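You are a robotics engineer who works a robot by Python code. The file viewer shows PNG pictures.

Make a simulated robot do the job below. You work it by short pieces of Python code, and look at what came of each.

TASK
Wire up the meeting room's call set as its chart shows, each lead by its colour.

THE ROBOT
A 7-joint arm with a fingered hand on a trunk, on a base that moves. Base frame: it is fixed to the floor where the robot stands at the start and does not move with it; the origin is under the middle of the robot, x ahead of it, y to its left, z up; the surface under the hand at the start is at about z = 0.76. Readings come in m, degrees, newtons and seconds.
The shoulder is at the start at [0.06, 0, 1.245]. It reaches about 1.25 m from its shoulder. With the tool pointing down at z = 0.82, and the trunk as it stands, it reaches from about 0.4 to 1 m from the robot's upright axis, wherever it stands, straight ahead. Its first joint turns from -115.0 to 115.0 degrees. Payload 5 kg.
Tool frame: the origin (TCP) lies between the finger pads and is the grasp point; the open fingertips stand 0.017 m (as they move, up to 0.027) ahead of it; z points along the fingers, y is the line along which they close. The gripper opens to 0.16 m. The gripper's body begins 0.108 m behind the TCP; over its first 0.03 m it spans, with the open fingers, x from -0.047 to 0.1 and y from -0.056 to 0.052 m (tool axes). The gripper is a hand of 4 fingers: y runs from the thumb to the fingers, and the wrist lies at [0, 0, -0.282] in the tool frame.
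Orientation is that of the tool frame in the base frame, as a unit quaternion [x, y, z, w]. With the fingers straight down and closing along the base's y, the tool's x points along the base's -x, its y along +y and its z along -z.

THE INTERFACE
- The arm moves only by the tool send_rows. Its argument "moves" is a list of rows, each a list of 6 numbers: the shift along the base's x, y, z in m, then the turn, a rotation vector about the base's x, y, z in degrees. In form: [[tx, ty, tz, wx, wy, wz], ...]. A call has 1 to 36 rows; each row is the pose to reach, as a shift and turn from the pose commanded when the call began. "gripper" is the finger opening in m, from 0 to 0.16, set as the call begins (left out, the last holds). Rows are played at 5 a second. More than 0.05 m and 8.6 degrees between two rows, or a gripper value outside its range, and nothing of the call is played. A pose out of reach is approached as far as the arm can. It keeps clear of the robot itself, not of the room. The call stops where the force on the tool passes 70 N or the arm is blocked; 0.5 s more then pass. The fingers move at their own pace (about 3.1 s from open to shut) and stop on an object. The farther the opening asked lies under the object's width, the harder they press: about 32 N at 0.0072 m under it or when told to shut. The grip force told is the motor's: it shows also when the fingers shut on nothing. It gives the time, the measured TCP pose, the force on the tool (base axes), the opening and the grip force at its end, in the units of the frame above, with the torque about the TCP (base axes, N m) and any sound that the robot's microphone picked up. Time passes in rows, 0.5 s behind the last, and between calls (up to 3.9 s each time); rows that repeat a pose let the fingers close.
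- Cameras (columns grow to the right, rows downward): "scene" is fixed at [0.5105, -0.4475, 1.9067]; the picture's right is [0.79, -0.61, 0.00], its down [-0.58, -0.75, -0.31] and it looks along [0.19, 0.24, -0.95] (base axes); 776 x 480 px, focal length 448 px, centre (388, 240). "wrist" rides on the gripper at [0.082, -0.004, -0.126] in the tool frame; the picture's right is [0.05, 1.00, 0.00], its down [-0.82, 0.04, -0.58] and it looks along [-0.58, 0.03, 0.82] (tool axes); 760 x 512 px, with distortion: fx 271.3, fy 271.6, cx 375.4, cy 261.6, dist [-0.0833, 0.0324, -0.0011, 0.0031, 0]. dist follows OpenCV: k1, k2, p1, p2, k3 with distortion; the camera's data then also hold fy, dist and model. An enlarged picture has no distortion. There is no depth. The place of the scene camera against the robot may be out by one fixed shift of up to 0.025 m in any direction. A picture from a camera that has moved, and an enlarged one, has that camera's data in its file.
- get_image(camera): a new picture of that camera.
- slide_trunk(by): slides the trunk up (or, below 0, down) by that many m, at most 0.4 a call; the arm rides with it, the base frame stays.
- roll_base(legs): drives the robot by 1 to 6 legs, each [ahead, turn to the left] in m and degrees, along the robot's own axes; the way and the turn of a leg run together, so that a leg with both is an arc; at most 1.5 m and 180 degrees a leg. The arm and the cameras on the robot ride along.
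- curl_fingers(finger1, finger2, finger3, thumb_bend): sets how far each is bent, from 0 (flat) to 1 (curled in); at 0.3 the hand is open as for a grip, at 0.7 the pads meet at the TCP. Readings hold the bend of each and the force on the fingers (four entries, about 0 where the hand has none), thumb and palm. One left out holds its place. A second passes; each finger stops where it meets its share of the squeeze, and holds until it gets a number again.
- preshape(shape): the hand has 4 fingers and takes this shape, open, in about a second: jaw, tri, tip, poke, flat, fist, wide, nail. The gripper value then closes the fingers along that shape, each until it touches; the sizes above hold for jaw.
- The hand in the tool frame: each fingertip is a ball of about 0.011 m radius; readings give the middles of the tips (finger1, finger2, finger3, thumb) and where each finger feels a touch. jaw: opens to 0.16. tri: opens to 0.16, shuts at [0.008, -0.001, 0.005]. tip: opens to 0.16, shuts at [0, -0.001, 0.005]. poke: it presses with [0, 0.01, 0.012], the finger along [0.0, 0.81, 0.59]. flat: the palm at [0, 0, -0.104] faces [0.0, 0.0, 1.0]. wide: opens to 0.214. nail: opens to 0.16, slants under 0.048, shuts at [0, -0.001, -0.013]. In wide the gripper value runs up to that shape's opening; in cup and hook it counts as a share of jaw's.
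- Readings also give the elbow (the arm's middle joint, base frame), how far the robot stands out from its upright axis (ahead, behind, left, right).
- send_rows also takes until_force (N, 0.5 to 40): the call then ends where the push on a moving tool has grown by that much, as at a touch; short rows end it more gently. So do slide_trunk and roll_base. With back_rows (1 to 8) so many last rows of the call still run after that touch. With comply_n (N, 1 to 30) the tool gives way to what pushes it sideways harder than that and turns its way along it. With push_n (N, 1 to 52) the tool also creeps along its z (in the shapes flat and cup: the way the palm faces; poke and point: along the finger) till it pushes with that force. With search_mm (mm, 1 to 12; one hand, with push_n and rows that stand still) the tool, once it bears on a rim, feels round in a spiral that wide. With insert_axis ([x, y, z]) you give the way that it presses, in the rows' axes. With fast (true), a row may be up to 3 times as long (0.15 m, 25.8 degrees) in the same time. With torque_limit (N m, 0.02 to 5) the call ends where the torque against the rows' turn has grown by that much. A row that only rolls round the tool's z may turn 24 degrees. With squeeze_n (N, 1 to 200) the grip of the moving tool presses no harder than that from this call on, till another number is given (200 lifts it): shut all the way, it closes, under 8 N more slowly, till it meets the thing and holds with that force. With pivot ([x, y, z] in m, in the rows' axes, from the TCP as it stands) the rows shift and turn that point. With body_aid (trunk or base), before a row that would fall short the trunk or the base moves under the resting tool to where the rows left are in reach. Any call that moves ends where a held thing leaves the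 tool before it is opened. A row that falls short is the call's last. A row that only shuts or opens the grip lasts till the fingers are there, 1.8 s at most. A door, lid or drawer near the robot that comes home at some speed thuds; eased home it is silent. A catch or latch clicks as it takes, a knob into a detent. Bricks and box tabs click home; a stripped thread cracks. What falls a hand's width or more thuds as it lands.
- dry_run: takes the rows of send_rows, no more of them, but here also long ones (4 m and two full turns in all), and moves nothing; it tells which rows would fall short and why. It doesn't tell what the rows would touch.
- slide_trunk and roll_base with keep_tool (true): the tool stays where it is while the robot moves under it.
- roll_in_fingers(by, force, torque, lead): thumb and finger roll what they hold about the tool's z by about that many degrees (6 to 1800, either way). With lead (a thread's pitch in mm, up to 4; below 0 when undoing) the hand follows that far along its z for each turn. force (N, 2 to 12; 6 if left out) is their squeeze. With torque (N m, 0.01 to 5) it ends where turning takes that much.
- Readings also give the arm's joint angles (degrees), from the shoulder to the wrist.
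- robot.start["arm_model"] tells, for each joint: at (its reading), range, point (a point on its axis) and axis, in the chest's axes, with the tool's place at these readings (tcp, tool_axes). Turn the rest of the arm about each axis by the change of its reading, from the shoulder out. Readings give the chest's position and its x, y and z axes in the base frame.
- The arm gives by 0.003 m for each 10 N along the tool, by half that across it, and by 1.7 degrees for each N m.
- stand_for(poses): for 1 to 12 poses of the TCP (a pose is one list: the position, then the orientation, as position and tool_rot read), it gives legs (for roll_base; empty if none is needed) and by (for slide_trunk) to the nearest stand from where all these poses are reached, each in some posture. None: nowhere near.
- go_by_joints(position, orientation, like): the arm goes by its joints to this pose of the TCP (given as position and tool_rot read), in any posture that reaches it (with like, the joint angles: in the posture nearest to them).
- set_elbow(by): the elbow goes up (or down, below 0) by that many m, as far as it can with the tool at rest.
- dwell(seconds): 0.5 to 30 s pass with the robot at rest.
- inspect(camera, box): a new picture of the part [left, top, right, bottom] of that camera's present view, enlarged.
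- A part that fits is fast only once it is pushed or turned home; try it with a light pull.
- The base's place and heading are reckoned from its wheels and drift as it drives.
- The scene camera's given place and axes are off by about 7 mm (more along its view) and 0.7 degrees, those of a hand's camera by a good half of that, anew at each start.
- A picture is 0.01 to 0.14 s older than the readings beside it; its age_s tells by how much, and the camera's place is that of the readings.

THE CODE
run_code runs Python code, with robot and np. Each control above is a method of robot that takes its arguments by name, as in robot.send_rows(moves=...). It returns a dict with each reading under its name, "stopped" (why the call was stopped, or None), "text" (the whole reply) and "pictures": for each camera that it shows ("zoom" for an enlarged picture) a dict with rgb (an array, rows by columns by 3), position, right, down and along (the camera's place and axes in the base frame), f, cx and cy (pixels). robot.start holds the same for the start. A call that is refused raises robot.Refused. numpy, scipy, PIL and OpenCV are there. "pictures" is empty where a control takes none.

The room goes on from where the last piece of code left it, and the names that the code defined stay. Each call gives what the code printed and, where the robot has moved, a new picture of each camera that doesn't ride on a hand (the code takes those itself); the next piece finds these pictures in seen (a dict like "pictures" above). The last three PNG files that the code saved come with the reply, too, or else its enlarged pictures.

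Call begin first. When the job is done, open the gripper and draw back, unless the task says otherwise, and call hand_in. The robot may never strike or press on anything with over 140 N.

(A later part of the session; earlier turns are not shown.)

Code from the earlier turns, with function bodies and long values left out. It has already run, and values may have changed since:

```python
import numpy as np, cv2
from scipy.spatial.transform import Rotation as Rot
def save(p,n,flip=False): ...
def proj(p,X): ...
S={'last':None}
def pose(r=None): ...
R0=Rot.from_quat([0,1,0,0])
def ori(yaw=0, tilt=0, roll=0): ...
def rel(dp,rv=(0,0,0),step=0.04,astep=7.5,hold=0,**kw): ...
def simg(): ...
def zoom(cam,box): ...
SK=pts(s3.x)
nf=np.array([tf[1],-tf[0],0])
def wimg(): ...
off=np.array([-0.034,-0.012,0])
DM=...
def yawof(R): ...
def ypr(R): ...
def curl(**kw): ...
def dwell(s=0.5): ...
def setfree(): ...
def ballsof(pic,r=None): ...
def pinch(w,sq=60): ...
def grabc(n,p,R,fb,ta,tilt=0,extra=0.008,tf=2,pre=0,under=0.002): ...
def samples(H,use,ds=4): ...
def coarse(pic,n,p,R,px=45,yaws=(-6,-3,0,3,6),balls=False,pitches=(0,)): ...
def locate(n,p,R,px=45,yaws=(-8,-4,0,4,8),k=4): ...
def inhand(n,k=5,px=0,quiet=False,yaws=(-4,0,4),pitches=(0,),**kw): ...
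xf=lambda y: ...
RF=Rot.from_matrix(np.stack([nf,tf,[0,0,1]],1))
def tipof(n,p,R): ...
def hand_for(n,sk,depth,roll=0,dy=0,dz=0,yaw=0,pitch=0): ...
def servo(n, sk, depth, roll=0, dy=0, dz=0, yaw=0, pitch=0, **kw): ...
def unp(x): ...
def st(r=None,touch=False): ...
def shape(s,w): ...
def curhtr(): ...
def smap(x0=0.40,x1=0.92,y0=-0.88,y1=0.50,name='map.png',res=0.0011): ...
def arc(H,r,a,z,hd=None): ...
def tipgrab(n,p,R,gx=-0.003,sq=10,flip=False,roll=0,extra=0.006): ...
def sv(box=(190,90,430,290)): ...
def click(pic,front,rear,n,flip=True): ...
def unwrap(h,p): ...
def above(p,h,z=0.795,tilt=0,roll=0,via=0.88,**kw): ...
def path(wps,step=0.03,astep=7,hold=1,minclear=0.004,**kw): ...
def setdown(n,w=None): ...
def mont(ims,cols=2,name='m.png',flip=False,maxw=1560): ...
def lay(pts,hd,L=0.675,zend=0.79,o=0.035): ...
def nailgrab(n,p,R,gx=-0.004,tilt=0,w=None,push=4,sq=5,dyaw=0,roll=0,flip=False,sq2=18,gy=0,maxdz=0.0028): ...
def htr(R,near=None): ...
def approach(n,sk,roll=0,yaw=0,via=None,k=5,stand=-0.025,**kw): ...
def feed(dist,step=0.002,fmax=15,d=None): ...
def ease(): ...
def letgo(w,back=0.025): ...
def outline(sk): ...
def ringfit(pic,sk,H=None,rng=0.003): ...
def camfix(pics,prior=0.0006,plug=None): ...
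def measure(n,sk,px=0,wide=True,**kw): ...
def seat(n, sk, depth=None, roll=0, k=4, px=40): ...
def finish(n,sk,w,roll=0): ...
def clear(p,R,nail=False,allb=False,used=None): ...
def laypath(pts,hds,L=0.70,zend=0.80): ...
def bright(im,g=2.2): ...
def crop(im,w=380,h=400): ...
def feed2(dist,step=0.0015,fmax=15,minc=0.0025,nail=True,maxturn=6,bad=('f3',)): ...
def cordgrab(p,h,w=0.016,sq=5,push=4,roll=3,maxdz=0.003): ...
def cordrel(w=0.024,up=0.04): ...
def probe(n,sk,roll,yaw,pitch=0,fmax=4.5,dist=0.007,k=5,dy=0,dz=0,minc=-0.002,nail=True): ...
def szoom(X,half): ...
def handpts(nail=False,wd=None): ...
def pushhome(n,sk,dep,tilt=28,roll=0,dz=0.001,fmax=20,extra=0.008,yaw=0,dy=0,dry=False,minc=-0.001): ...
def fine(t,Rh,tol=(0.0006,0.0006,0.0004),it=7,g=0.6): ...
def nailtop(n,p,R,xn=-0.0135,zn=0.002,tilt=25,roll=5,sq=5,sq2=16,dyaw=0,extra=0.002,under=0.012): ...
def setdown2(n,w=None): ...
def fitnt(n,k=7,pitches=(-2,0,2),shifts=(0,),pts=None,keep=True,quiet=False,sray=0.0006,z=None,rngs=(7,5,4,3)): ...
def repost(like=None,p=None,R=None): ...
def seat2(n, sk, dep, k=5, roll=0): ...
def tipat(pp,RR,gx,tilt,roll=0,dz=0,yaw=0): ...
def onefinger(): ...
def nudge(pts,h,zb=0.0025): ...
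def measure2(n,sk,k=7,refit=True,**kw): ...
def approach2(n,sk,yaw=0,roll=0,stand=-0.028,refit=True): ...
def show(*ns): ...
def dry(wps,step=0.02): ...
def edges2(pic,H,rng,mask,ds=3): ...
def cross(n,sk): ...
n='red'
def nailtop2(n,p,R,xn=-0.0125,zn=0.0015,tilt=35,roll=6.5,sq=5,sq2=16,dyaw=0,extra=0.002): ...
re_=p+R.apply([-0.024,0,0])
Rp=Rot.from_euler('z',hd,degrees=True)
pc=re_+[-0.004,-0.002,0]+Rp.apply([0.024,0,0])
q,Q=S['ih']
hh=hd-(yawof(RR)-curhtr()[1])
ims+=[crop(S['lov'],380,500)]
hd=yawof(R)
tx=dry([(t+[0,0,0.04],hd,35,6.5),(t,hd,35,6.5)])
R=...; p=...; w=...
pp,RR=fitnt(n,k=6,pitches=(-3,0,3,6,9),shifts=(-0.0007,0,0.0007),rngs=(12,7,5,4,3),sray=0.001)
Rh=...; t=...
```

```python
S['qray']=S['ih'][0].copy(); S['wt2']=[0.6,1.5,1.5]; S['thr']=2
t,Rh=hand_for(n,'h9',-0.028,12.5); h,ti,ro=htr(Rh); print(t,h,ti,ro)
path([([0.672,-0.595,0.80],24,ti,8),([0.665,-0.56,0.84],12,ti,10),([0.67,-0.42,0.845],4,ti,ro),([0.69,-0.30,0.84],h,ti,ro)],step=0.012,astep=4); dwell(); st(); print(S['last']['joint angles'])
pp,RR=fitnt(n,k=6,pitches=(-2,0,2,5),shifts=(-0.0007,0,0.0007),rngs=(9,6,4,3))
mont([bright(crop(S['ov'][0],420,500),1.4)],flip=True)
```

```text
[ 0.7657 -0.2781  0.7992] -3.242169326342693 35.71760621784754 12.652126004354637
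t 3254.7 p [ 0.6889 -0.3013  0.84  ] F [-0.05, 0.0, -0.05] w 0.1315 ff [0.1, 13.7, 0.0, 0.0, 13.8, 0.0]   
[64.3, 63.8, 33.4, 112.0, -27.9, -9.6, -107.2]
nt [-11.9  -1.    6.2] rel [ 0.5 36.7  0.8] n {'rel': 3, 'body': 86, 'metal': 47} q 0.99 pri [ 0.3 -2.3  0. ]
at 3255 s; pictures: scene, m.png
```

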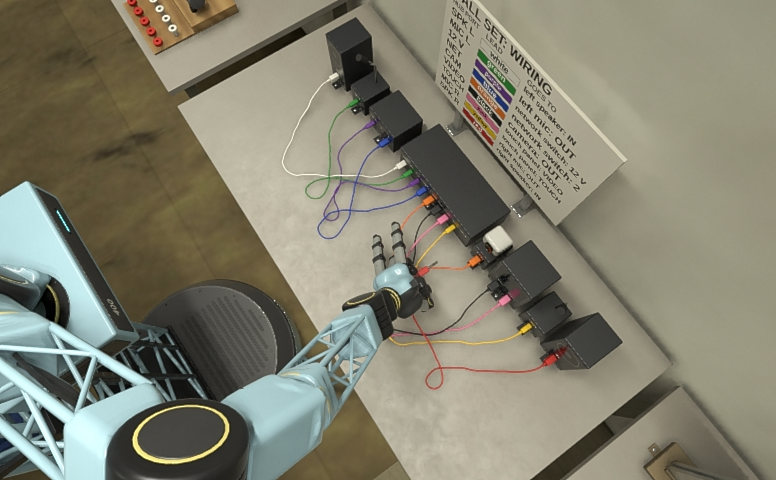

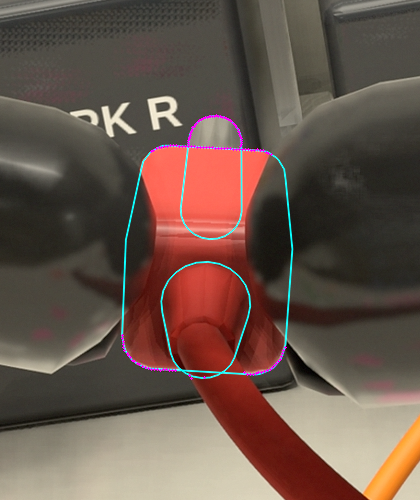

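```python
ims=approach2(n,'h9',roll=12,yaw=0.3,refit=True); mont(ims,cols=3,flip=True); print(S['last']['joint angles'],clear(*pose(),True,True))
print(clear(*hand_for(n,'h9',DM[n]['ml'],12,yaw=0.3),True,True))
```

```text
t 3257.4 p [ 0.7667 -0.2772  0.7988] F [-0.37, -0.22, -0.04] w 0.1315 ff [0.0, 13.7, 0.0, 0.0, 13.8, 0.0]   
tip [-27.5   1.6   0.8] ypr [ 0.1  0.  12.1] ih [-11.9  -1.    6.3] [ 0.5 36.8  0.7] cam [-0.   0.4 -0.1] ['h9'] q 155 0.94
tip [-12.9  -0.2   0.3] ypr [ 0.2 -0.  12.1] ih [-11.9  -1.    6.3] [ 0.5 36.8  0.8] cam [0.  0.4 0.1] ['h9'] q 158 0.96
tip [-4.5 -0.3 -0.2] ypr [ 0.2  0.  12.1] ih [-11.9  -1.    6.4] [ 0.5 36.8  0.8] cam [-0.  -0.  -0.2] ['h9'] q 157 0.94
t 3259.8 p [ 0.7889 -0.2798  0.7987] F [0.07, -0.16, 0.13] w 0.1315 ff [0.0, 13.6, 0.0, 0.0, 13.8, 0.0]   
[52.7, 69.5, 30.0, 99.6, -25.2, -9.2, -103.7] [(0.0186, 'f2', 'plug h8'), (0.0232, 'th', 'plug cam'), (0.032, 'f2', 'plug h7'), (0.0349, 'f3', 'hub')]
[(0.0022, 'f2', 'plug h8'), (0.0024, 'f3', 'hub'), (0.0034, 'th', 'plug cam'), (0.0081, 'f1', 'plug h5')]
at 3260 s; pictures: scene, m.png
```

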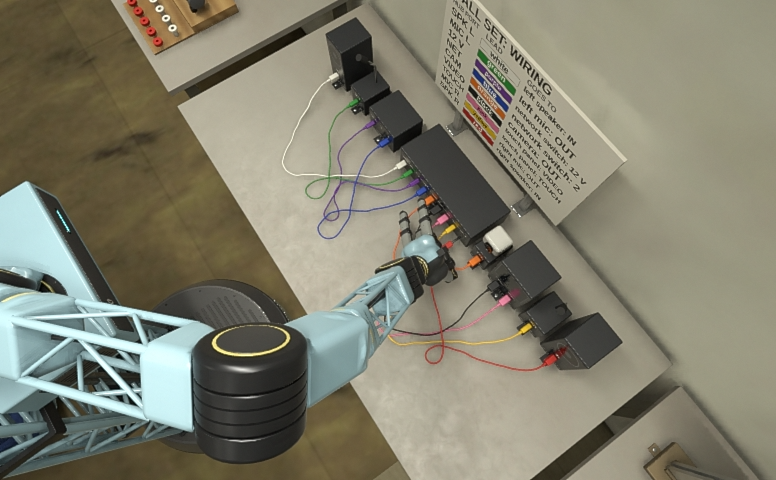

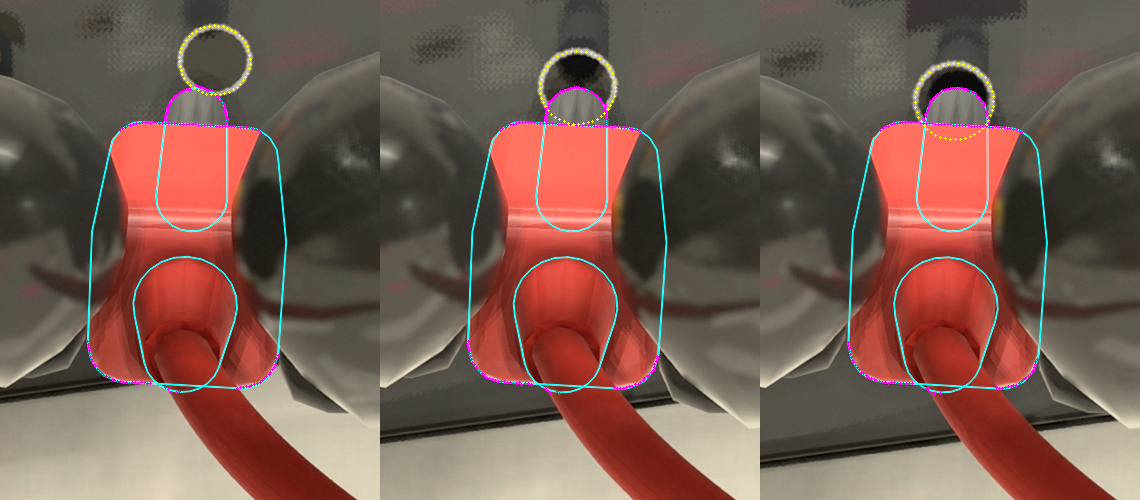

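```python
rel(RF.apply([0.002,0.0002,0.0002]),hold=3)
r=feed(0.024,step=0.002,fmax=9); print(clear(*pose(),True,True)); st(touch=True)
```

```text
2.0:0.1(-0.0,-0.2) | 4.0:0.0(0.2,-0.4) | 6.0:0.1(-0.2,-0.0) | 8.0:0.3(-0.3,0.3) | 10.0:-0.2(-0.4,0.0) | 12.0:1.5(-0.3,-0.5) | 14.0:3.3(-0.2,0.4) | 16.0:3.1(-0.4,-0.0) | 18.0:2.8(-0.2,-0.1) | 20.0:2.8(-1.2,-0.2) | 22.0:5.6(-0.6,0.3) | 24.0:7.5(-0.5,0.8)
t 3273.9 p [ 0.8124 -0.2804  0.7998] F [-7.49, -0.09, 0.77] w 0.1315 ff [0.1, 14.8, 0.0, 0.0, 15.2, 0.0]   
[(0.005, 'f2', 'plug h8'), (0.0079, 'th', 'plug cam'), (0.0135, 'f3', 'hub'), (0.0178, 'f1', 'plug h5')]
t 3273.9 p [ 0.8124 -0.2804  0.7998] F [-7.49, -0.09, 0.77] w 0.1315 ff [0.1, 14.8, 0.0, 0.0, 15.2, 0.0] [None, [-0.0048, 0.0056, -0.0031], None, [-0.004, -0.0087, -0.0025]]
at 3274 s; pictures: scene
```

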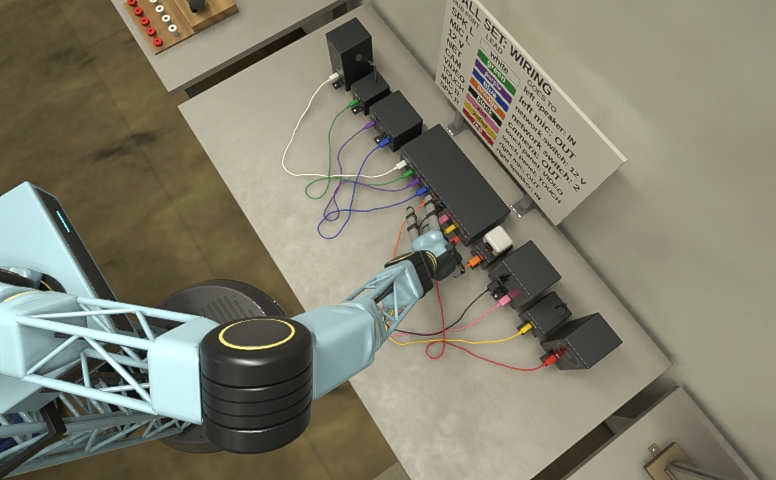

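```python
r=feed(0.015,step=0.0015,fmax=16); print(clear(*pose(),True,True))
if r:
    finish(n,'h9',0.012); d,_=seat2(n,'h9',DM[n]['ml'],roll=12); mont([S['ov'][0]],cols=1,flip=True)
```

```text
1.5:9.2(-0.3,0.7) | 3.0:7.2(-0.4,0.6) | 4.5:7.5(-0.5,-0.1) | 6.0:8.9(-0.7,0.2) | 7.5:9.3(-0.3,0.4) | 9.0:8.6(-0.6,0.2) | 10.5:9.2(-0.7,0.7) | 12.0:8.6(-0.4,0.6) | 13.5:9.1(0.0,0.6) | 15.0:9.5(0.3,1.0) snap
t 3284.9 p [ 0.8266 -0.2822  0.7985] F [-9.44, 0.89, 0.95] w 0.1315 ff [0.0, 16.7, 0.1, 0.1, 16.5, 0.0]   snap
[(0.0, 'f2', 'plug h8'), (0.0004, 'f3', 'hub'), (0.0023, 'th', 'plug cam'), (0.0066, 'f1', 'plug h5')]
1.5:11.0(0.9,0.7) | 3.0:13.9(0.4,1.0)
t 3287.1 p [ 0.8267 -0.2822  0.7985] F [-13.87, 1.18, 1.03] w 0.1315 ff [0.1, 17.6, 0.0, 0.0, 17.6, 0.0]   
t 3290.2 p [ 0.8264 -0.2819  0.7987] F [-0.56, -2.17, -0.12] w 0.1315 ff [0.1, 13.7, 0.0, 0.0, 16.6, 0.0]   
t 3292.0 p [ 0.8263 -0.2815  0.799 ] F [-0.46, -1.02, 0.49] w 0.0111 ff [0.0, 0.2, 0.0, 0.1, 0.4, 0.0]   
h9 depth 30.6 of 29.8 ypr [ 0.2 -0.6 11. ] off [-0.7  0.2] q 89
at 3294 s; pictures: scene, m.png
```

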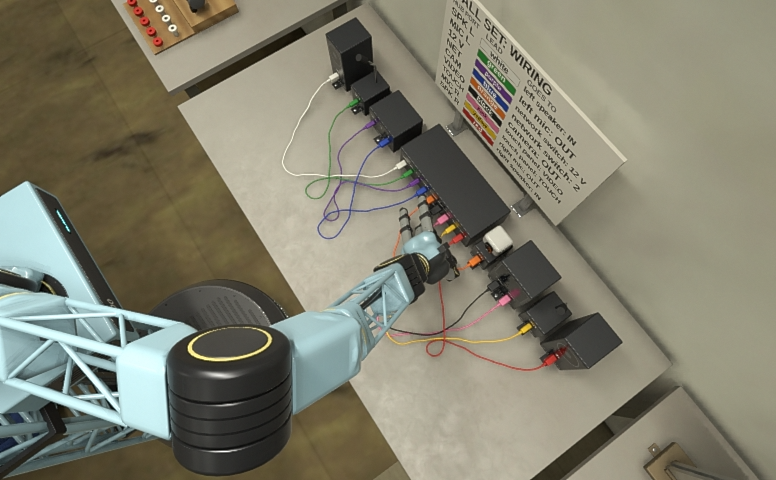

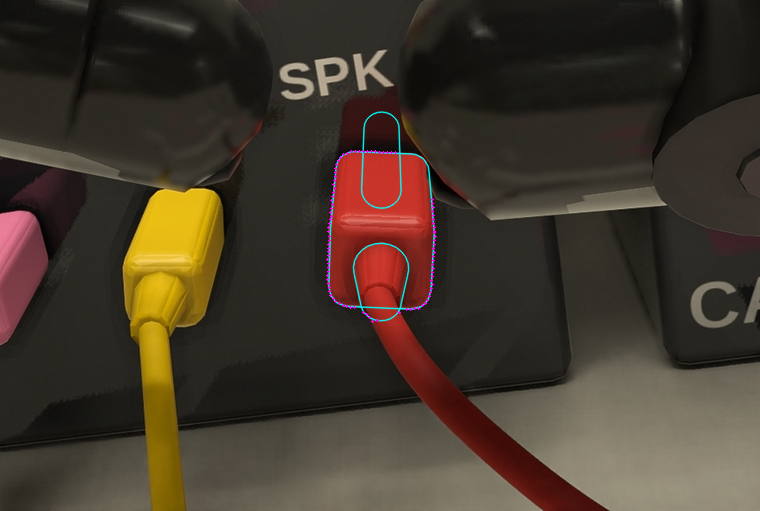

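```python
c,h,t,ro=curhtr()
path([(c+[-0.05,0,0.08],h,30,5),([0.62,-0.20,1.0],-3,20,0)]); shape('jaw',0.16); dwell()
path([([0.62,-0.17,1.02],-3,30,0)]); dwell()
w=wimg(); save(w['rgb'][::-1,::-1],'w.png')
z1=zoom('scene',[420,0,640,230]); save(z1['rgb'],'z.png')
```

```text
at 3301 s; pictures: scene, w.png, z.png
```

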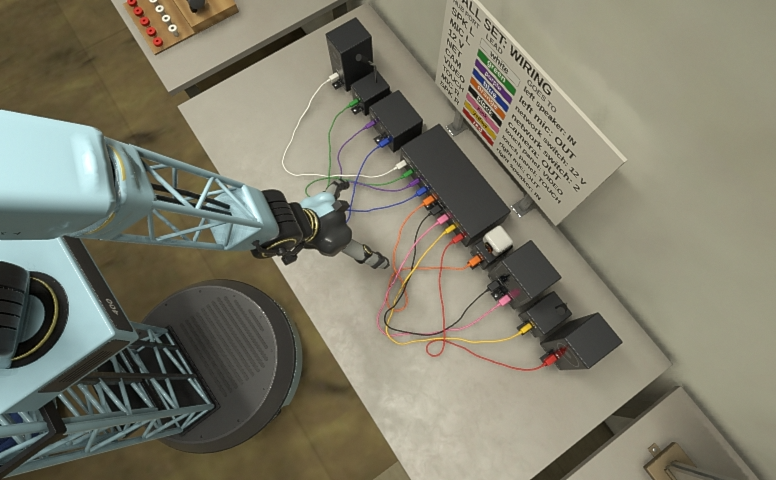

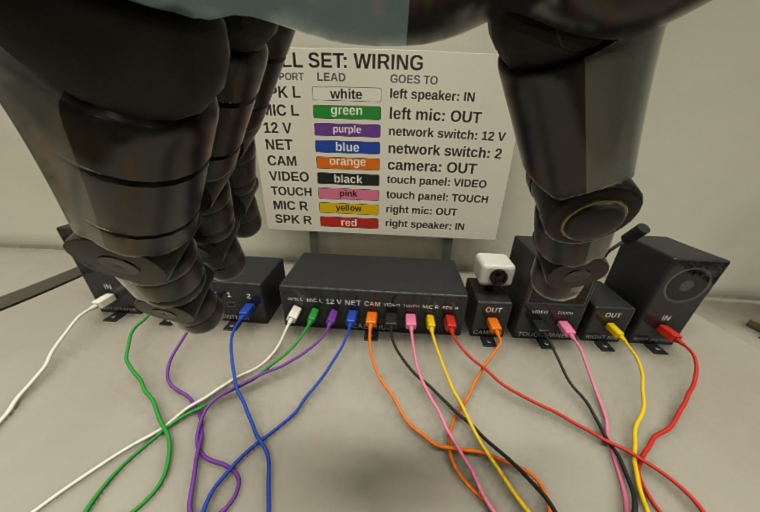

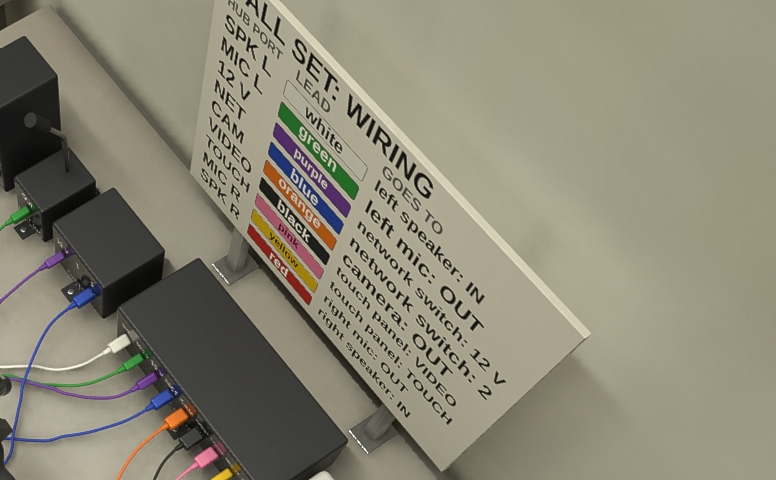

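```python
path([([0.50,-0.05,1.08],-3,10,0)]); dwell(3); st()
s=simg(); s['position']=s['position']+off; ims=[]
for grp in (['spkL','micL'],['sw12','sw2'],['h1','h2','h3'],['h4','h5','h6'],['h7','h8','h9'],['cam','tpV'],['tpV','tpT'],['micR','spkR']):
    u=proj(s,np.mean([SK[k] for k in grp],0)-nf*0.008)
    z=zoom('scene',[int(u[0]-40),int(u[1]-25),int(u[0]+40),int(u[1]+25)]); ims.append(bright(z['rgb'],1.35))
mont(ims[:4],name='a.png'); mont(ims[4:],name='b.png')
```

```text
t 3305.6 p [ 0.499  -0.0514  1.0769] F [-0.02, -0.07, 0.04] w 0.1593 ff [0.1, 0.0, 0.1, 0.1, 0.1, 0.0]
at 3306 s; pictures: scene, a.png, b.png
```

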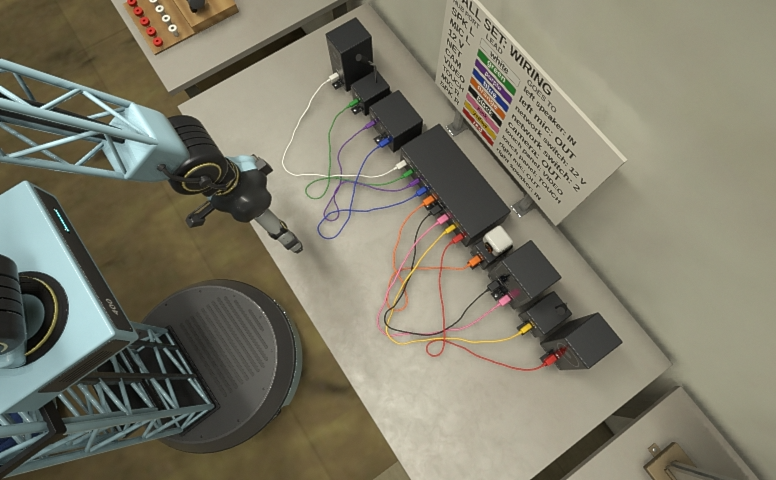

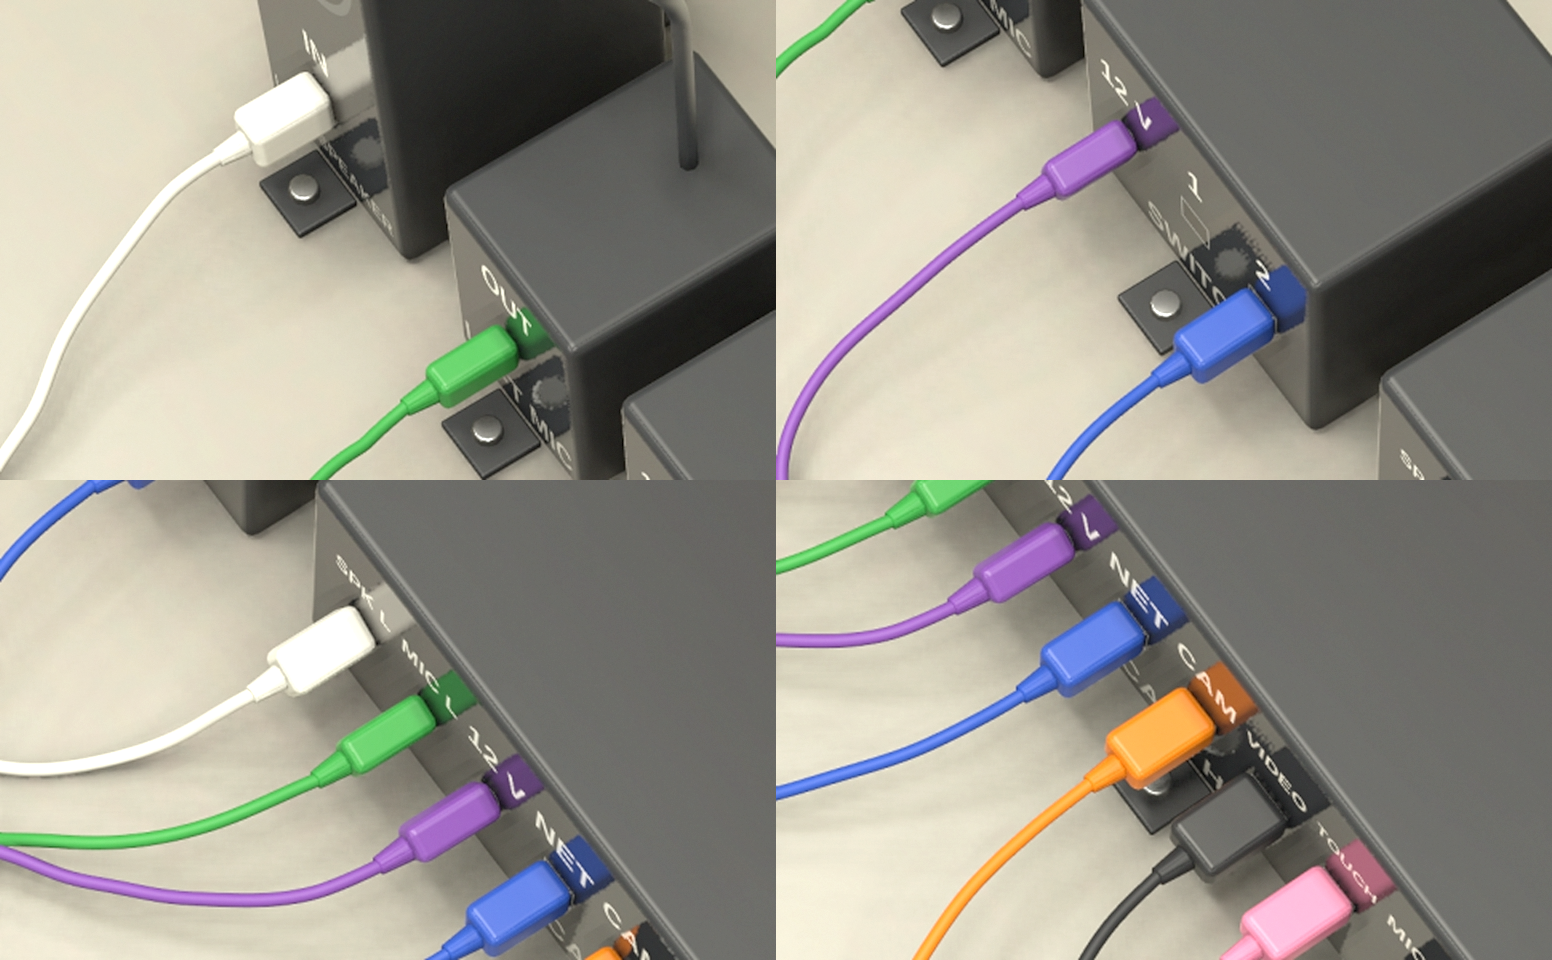

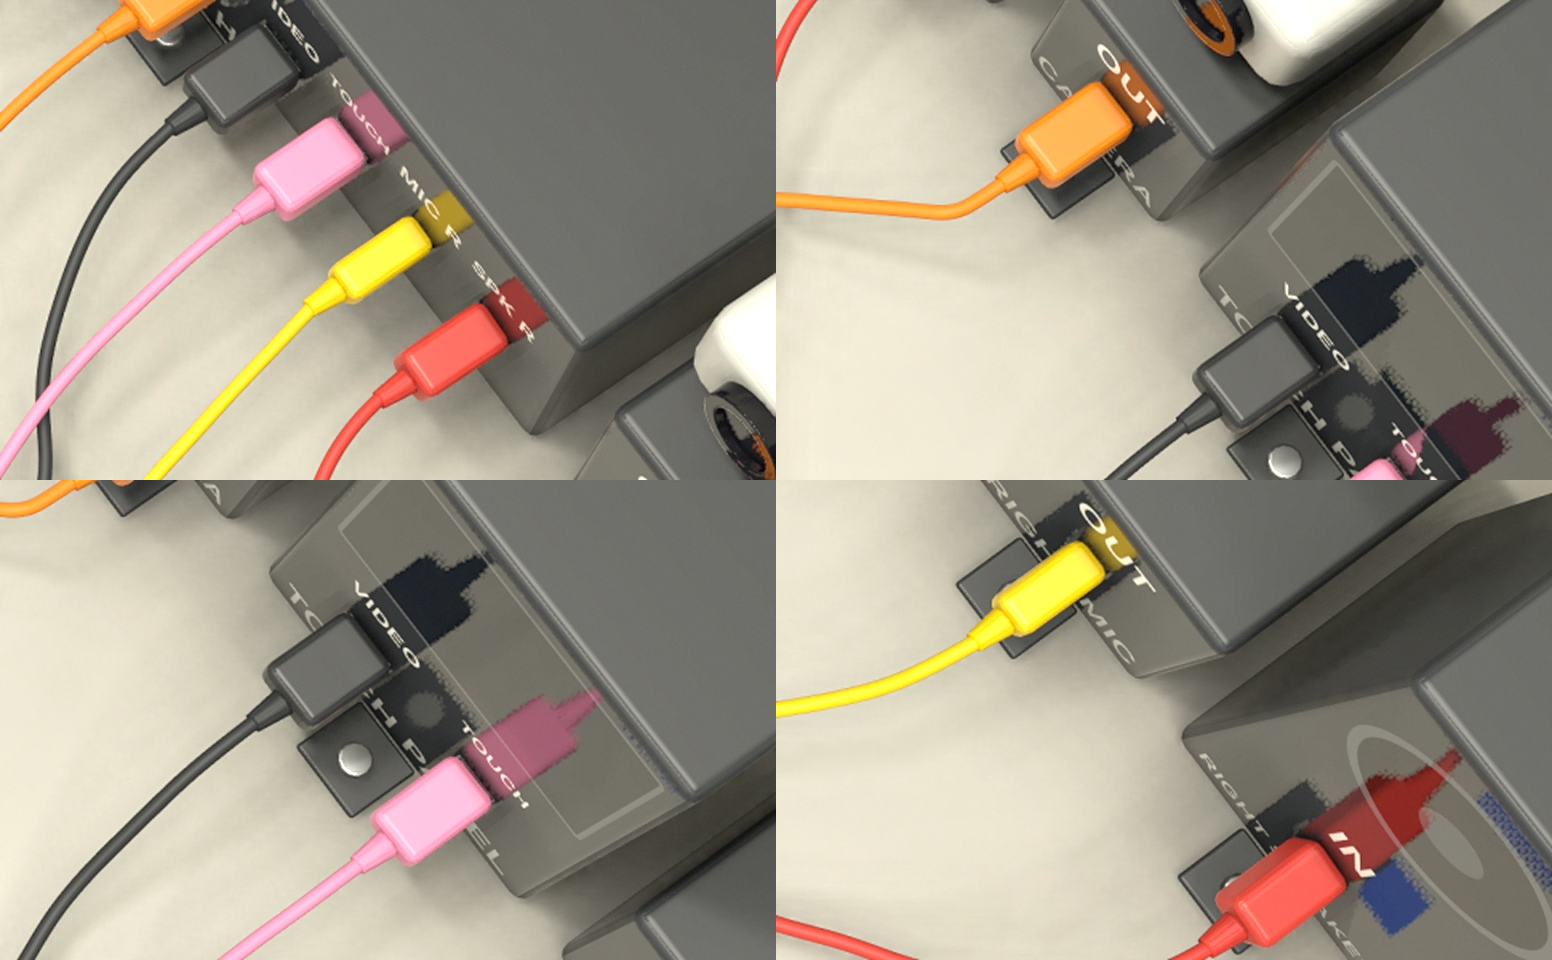

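Request:
hand_in()

```text
Handed in.
```

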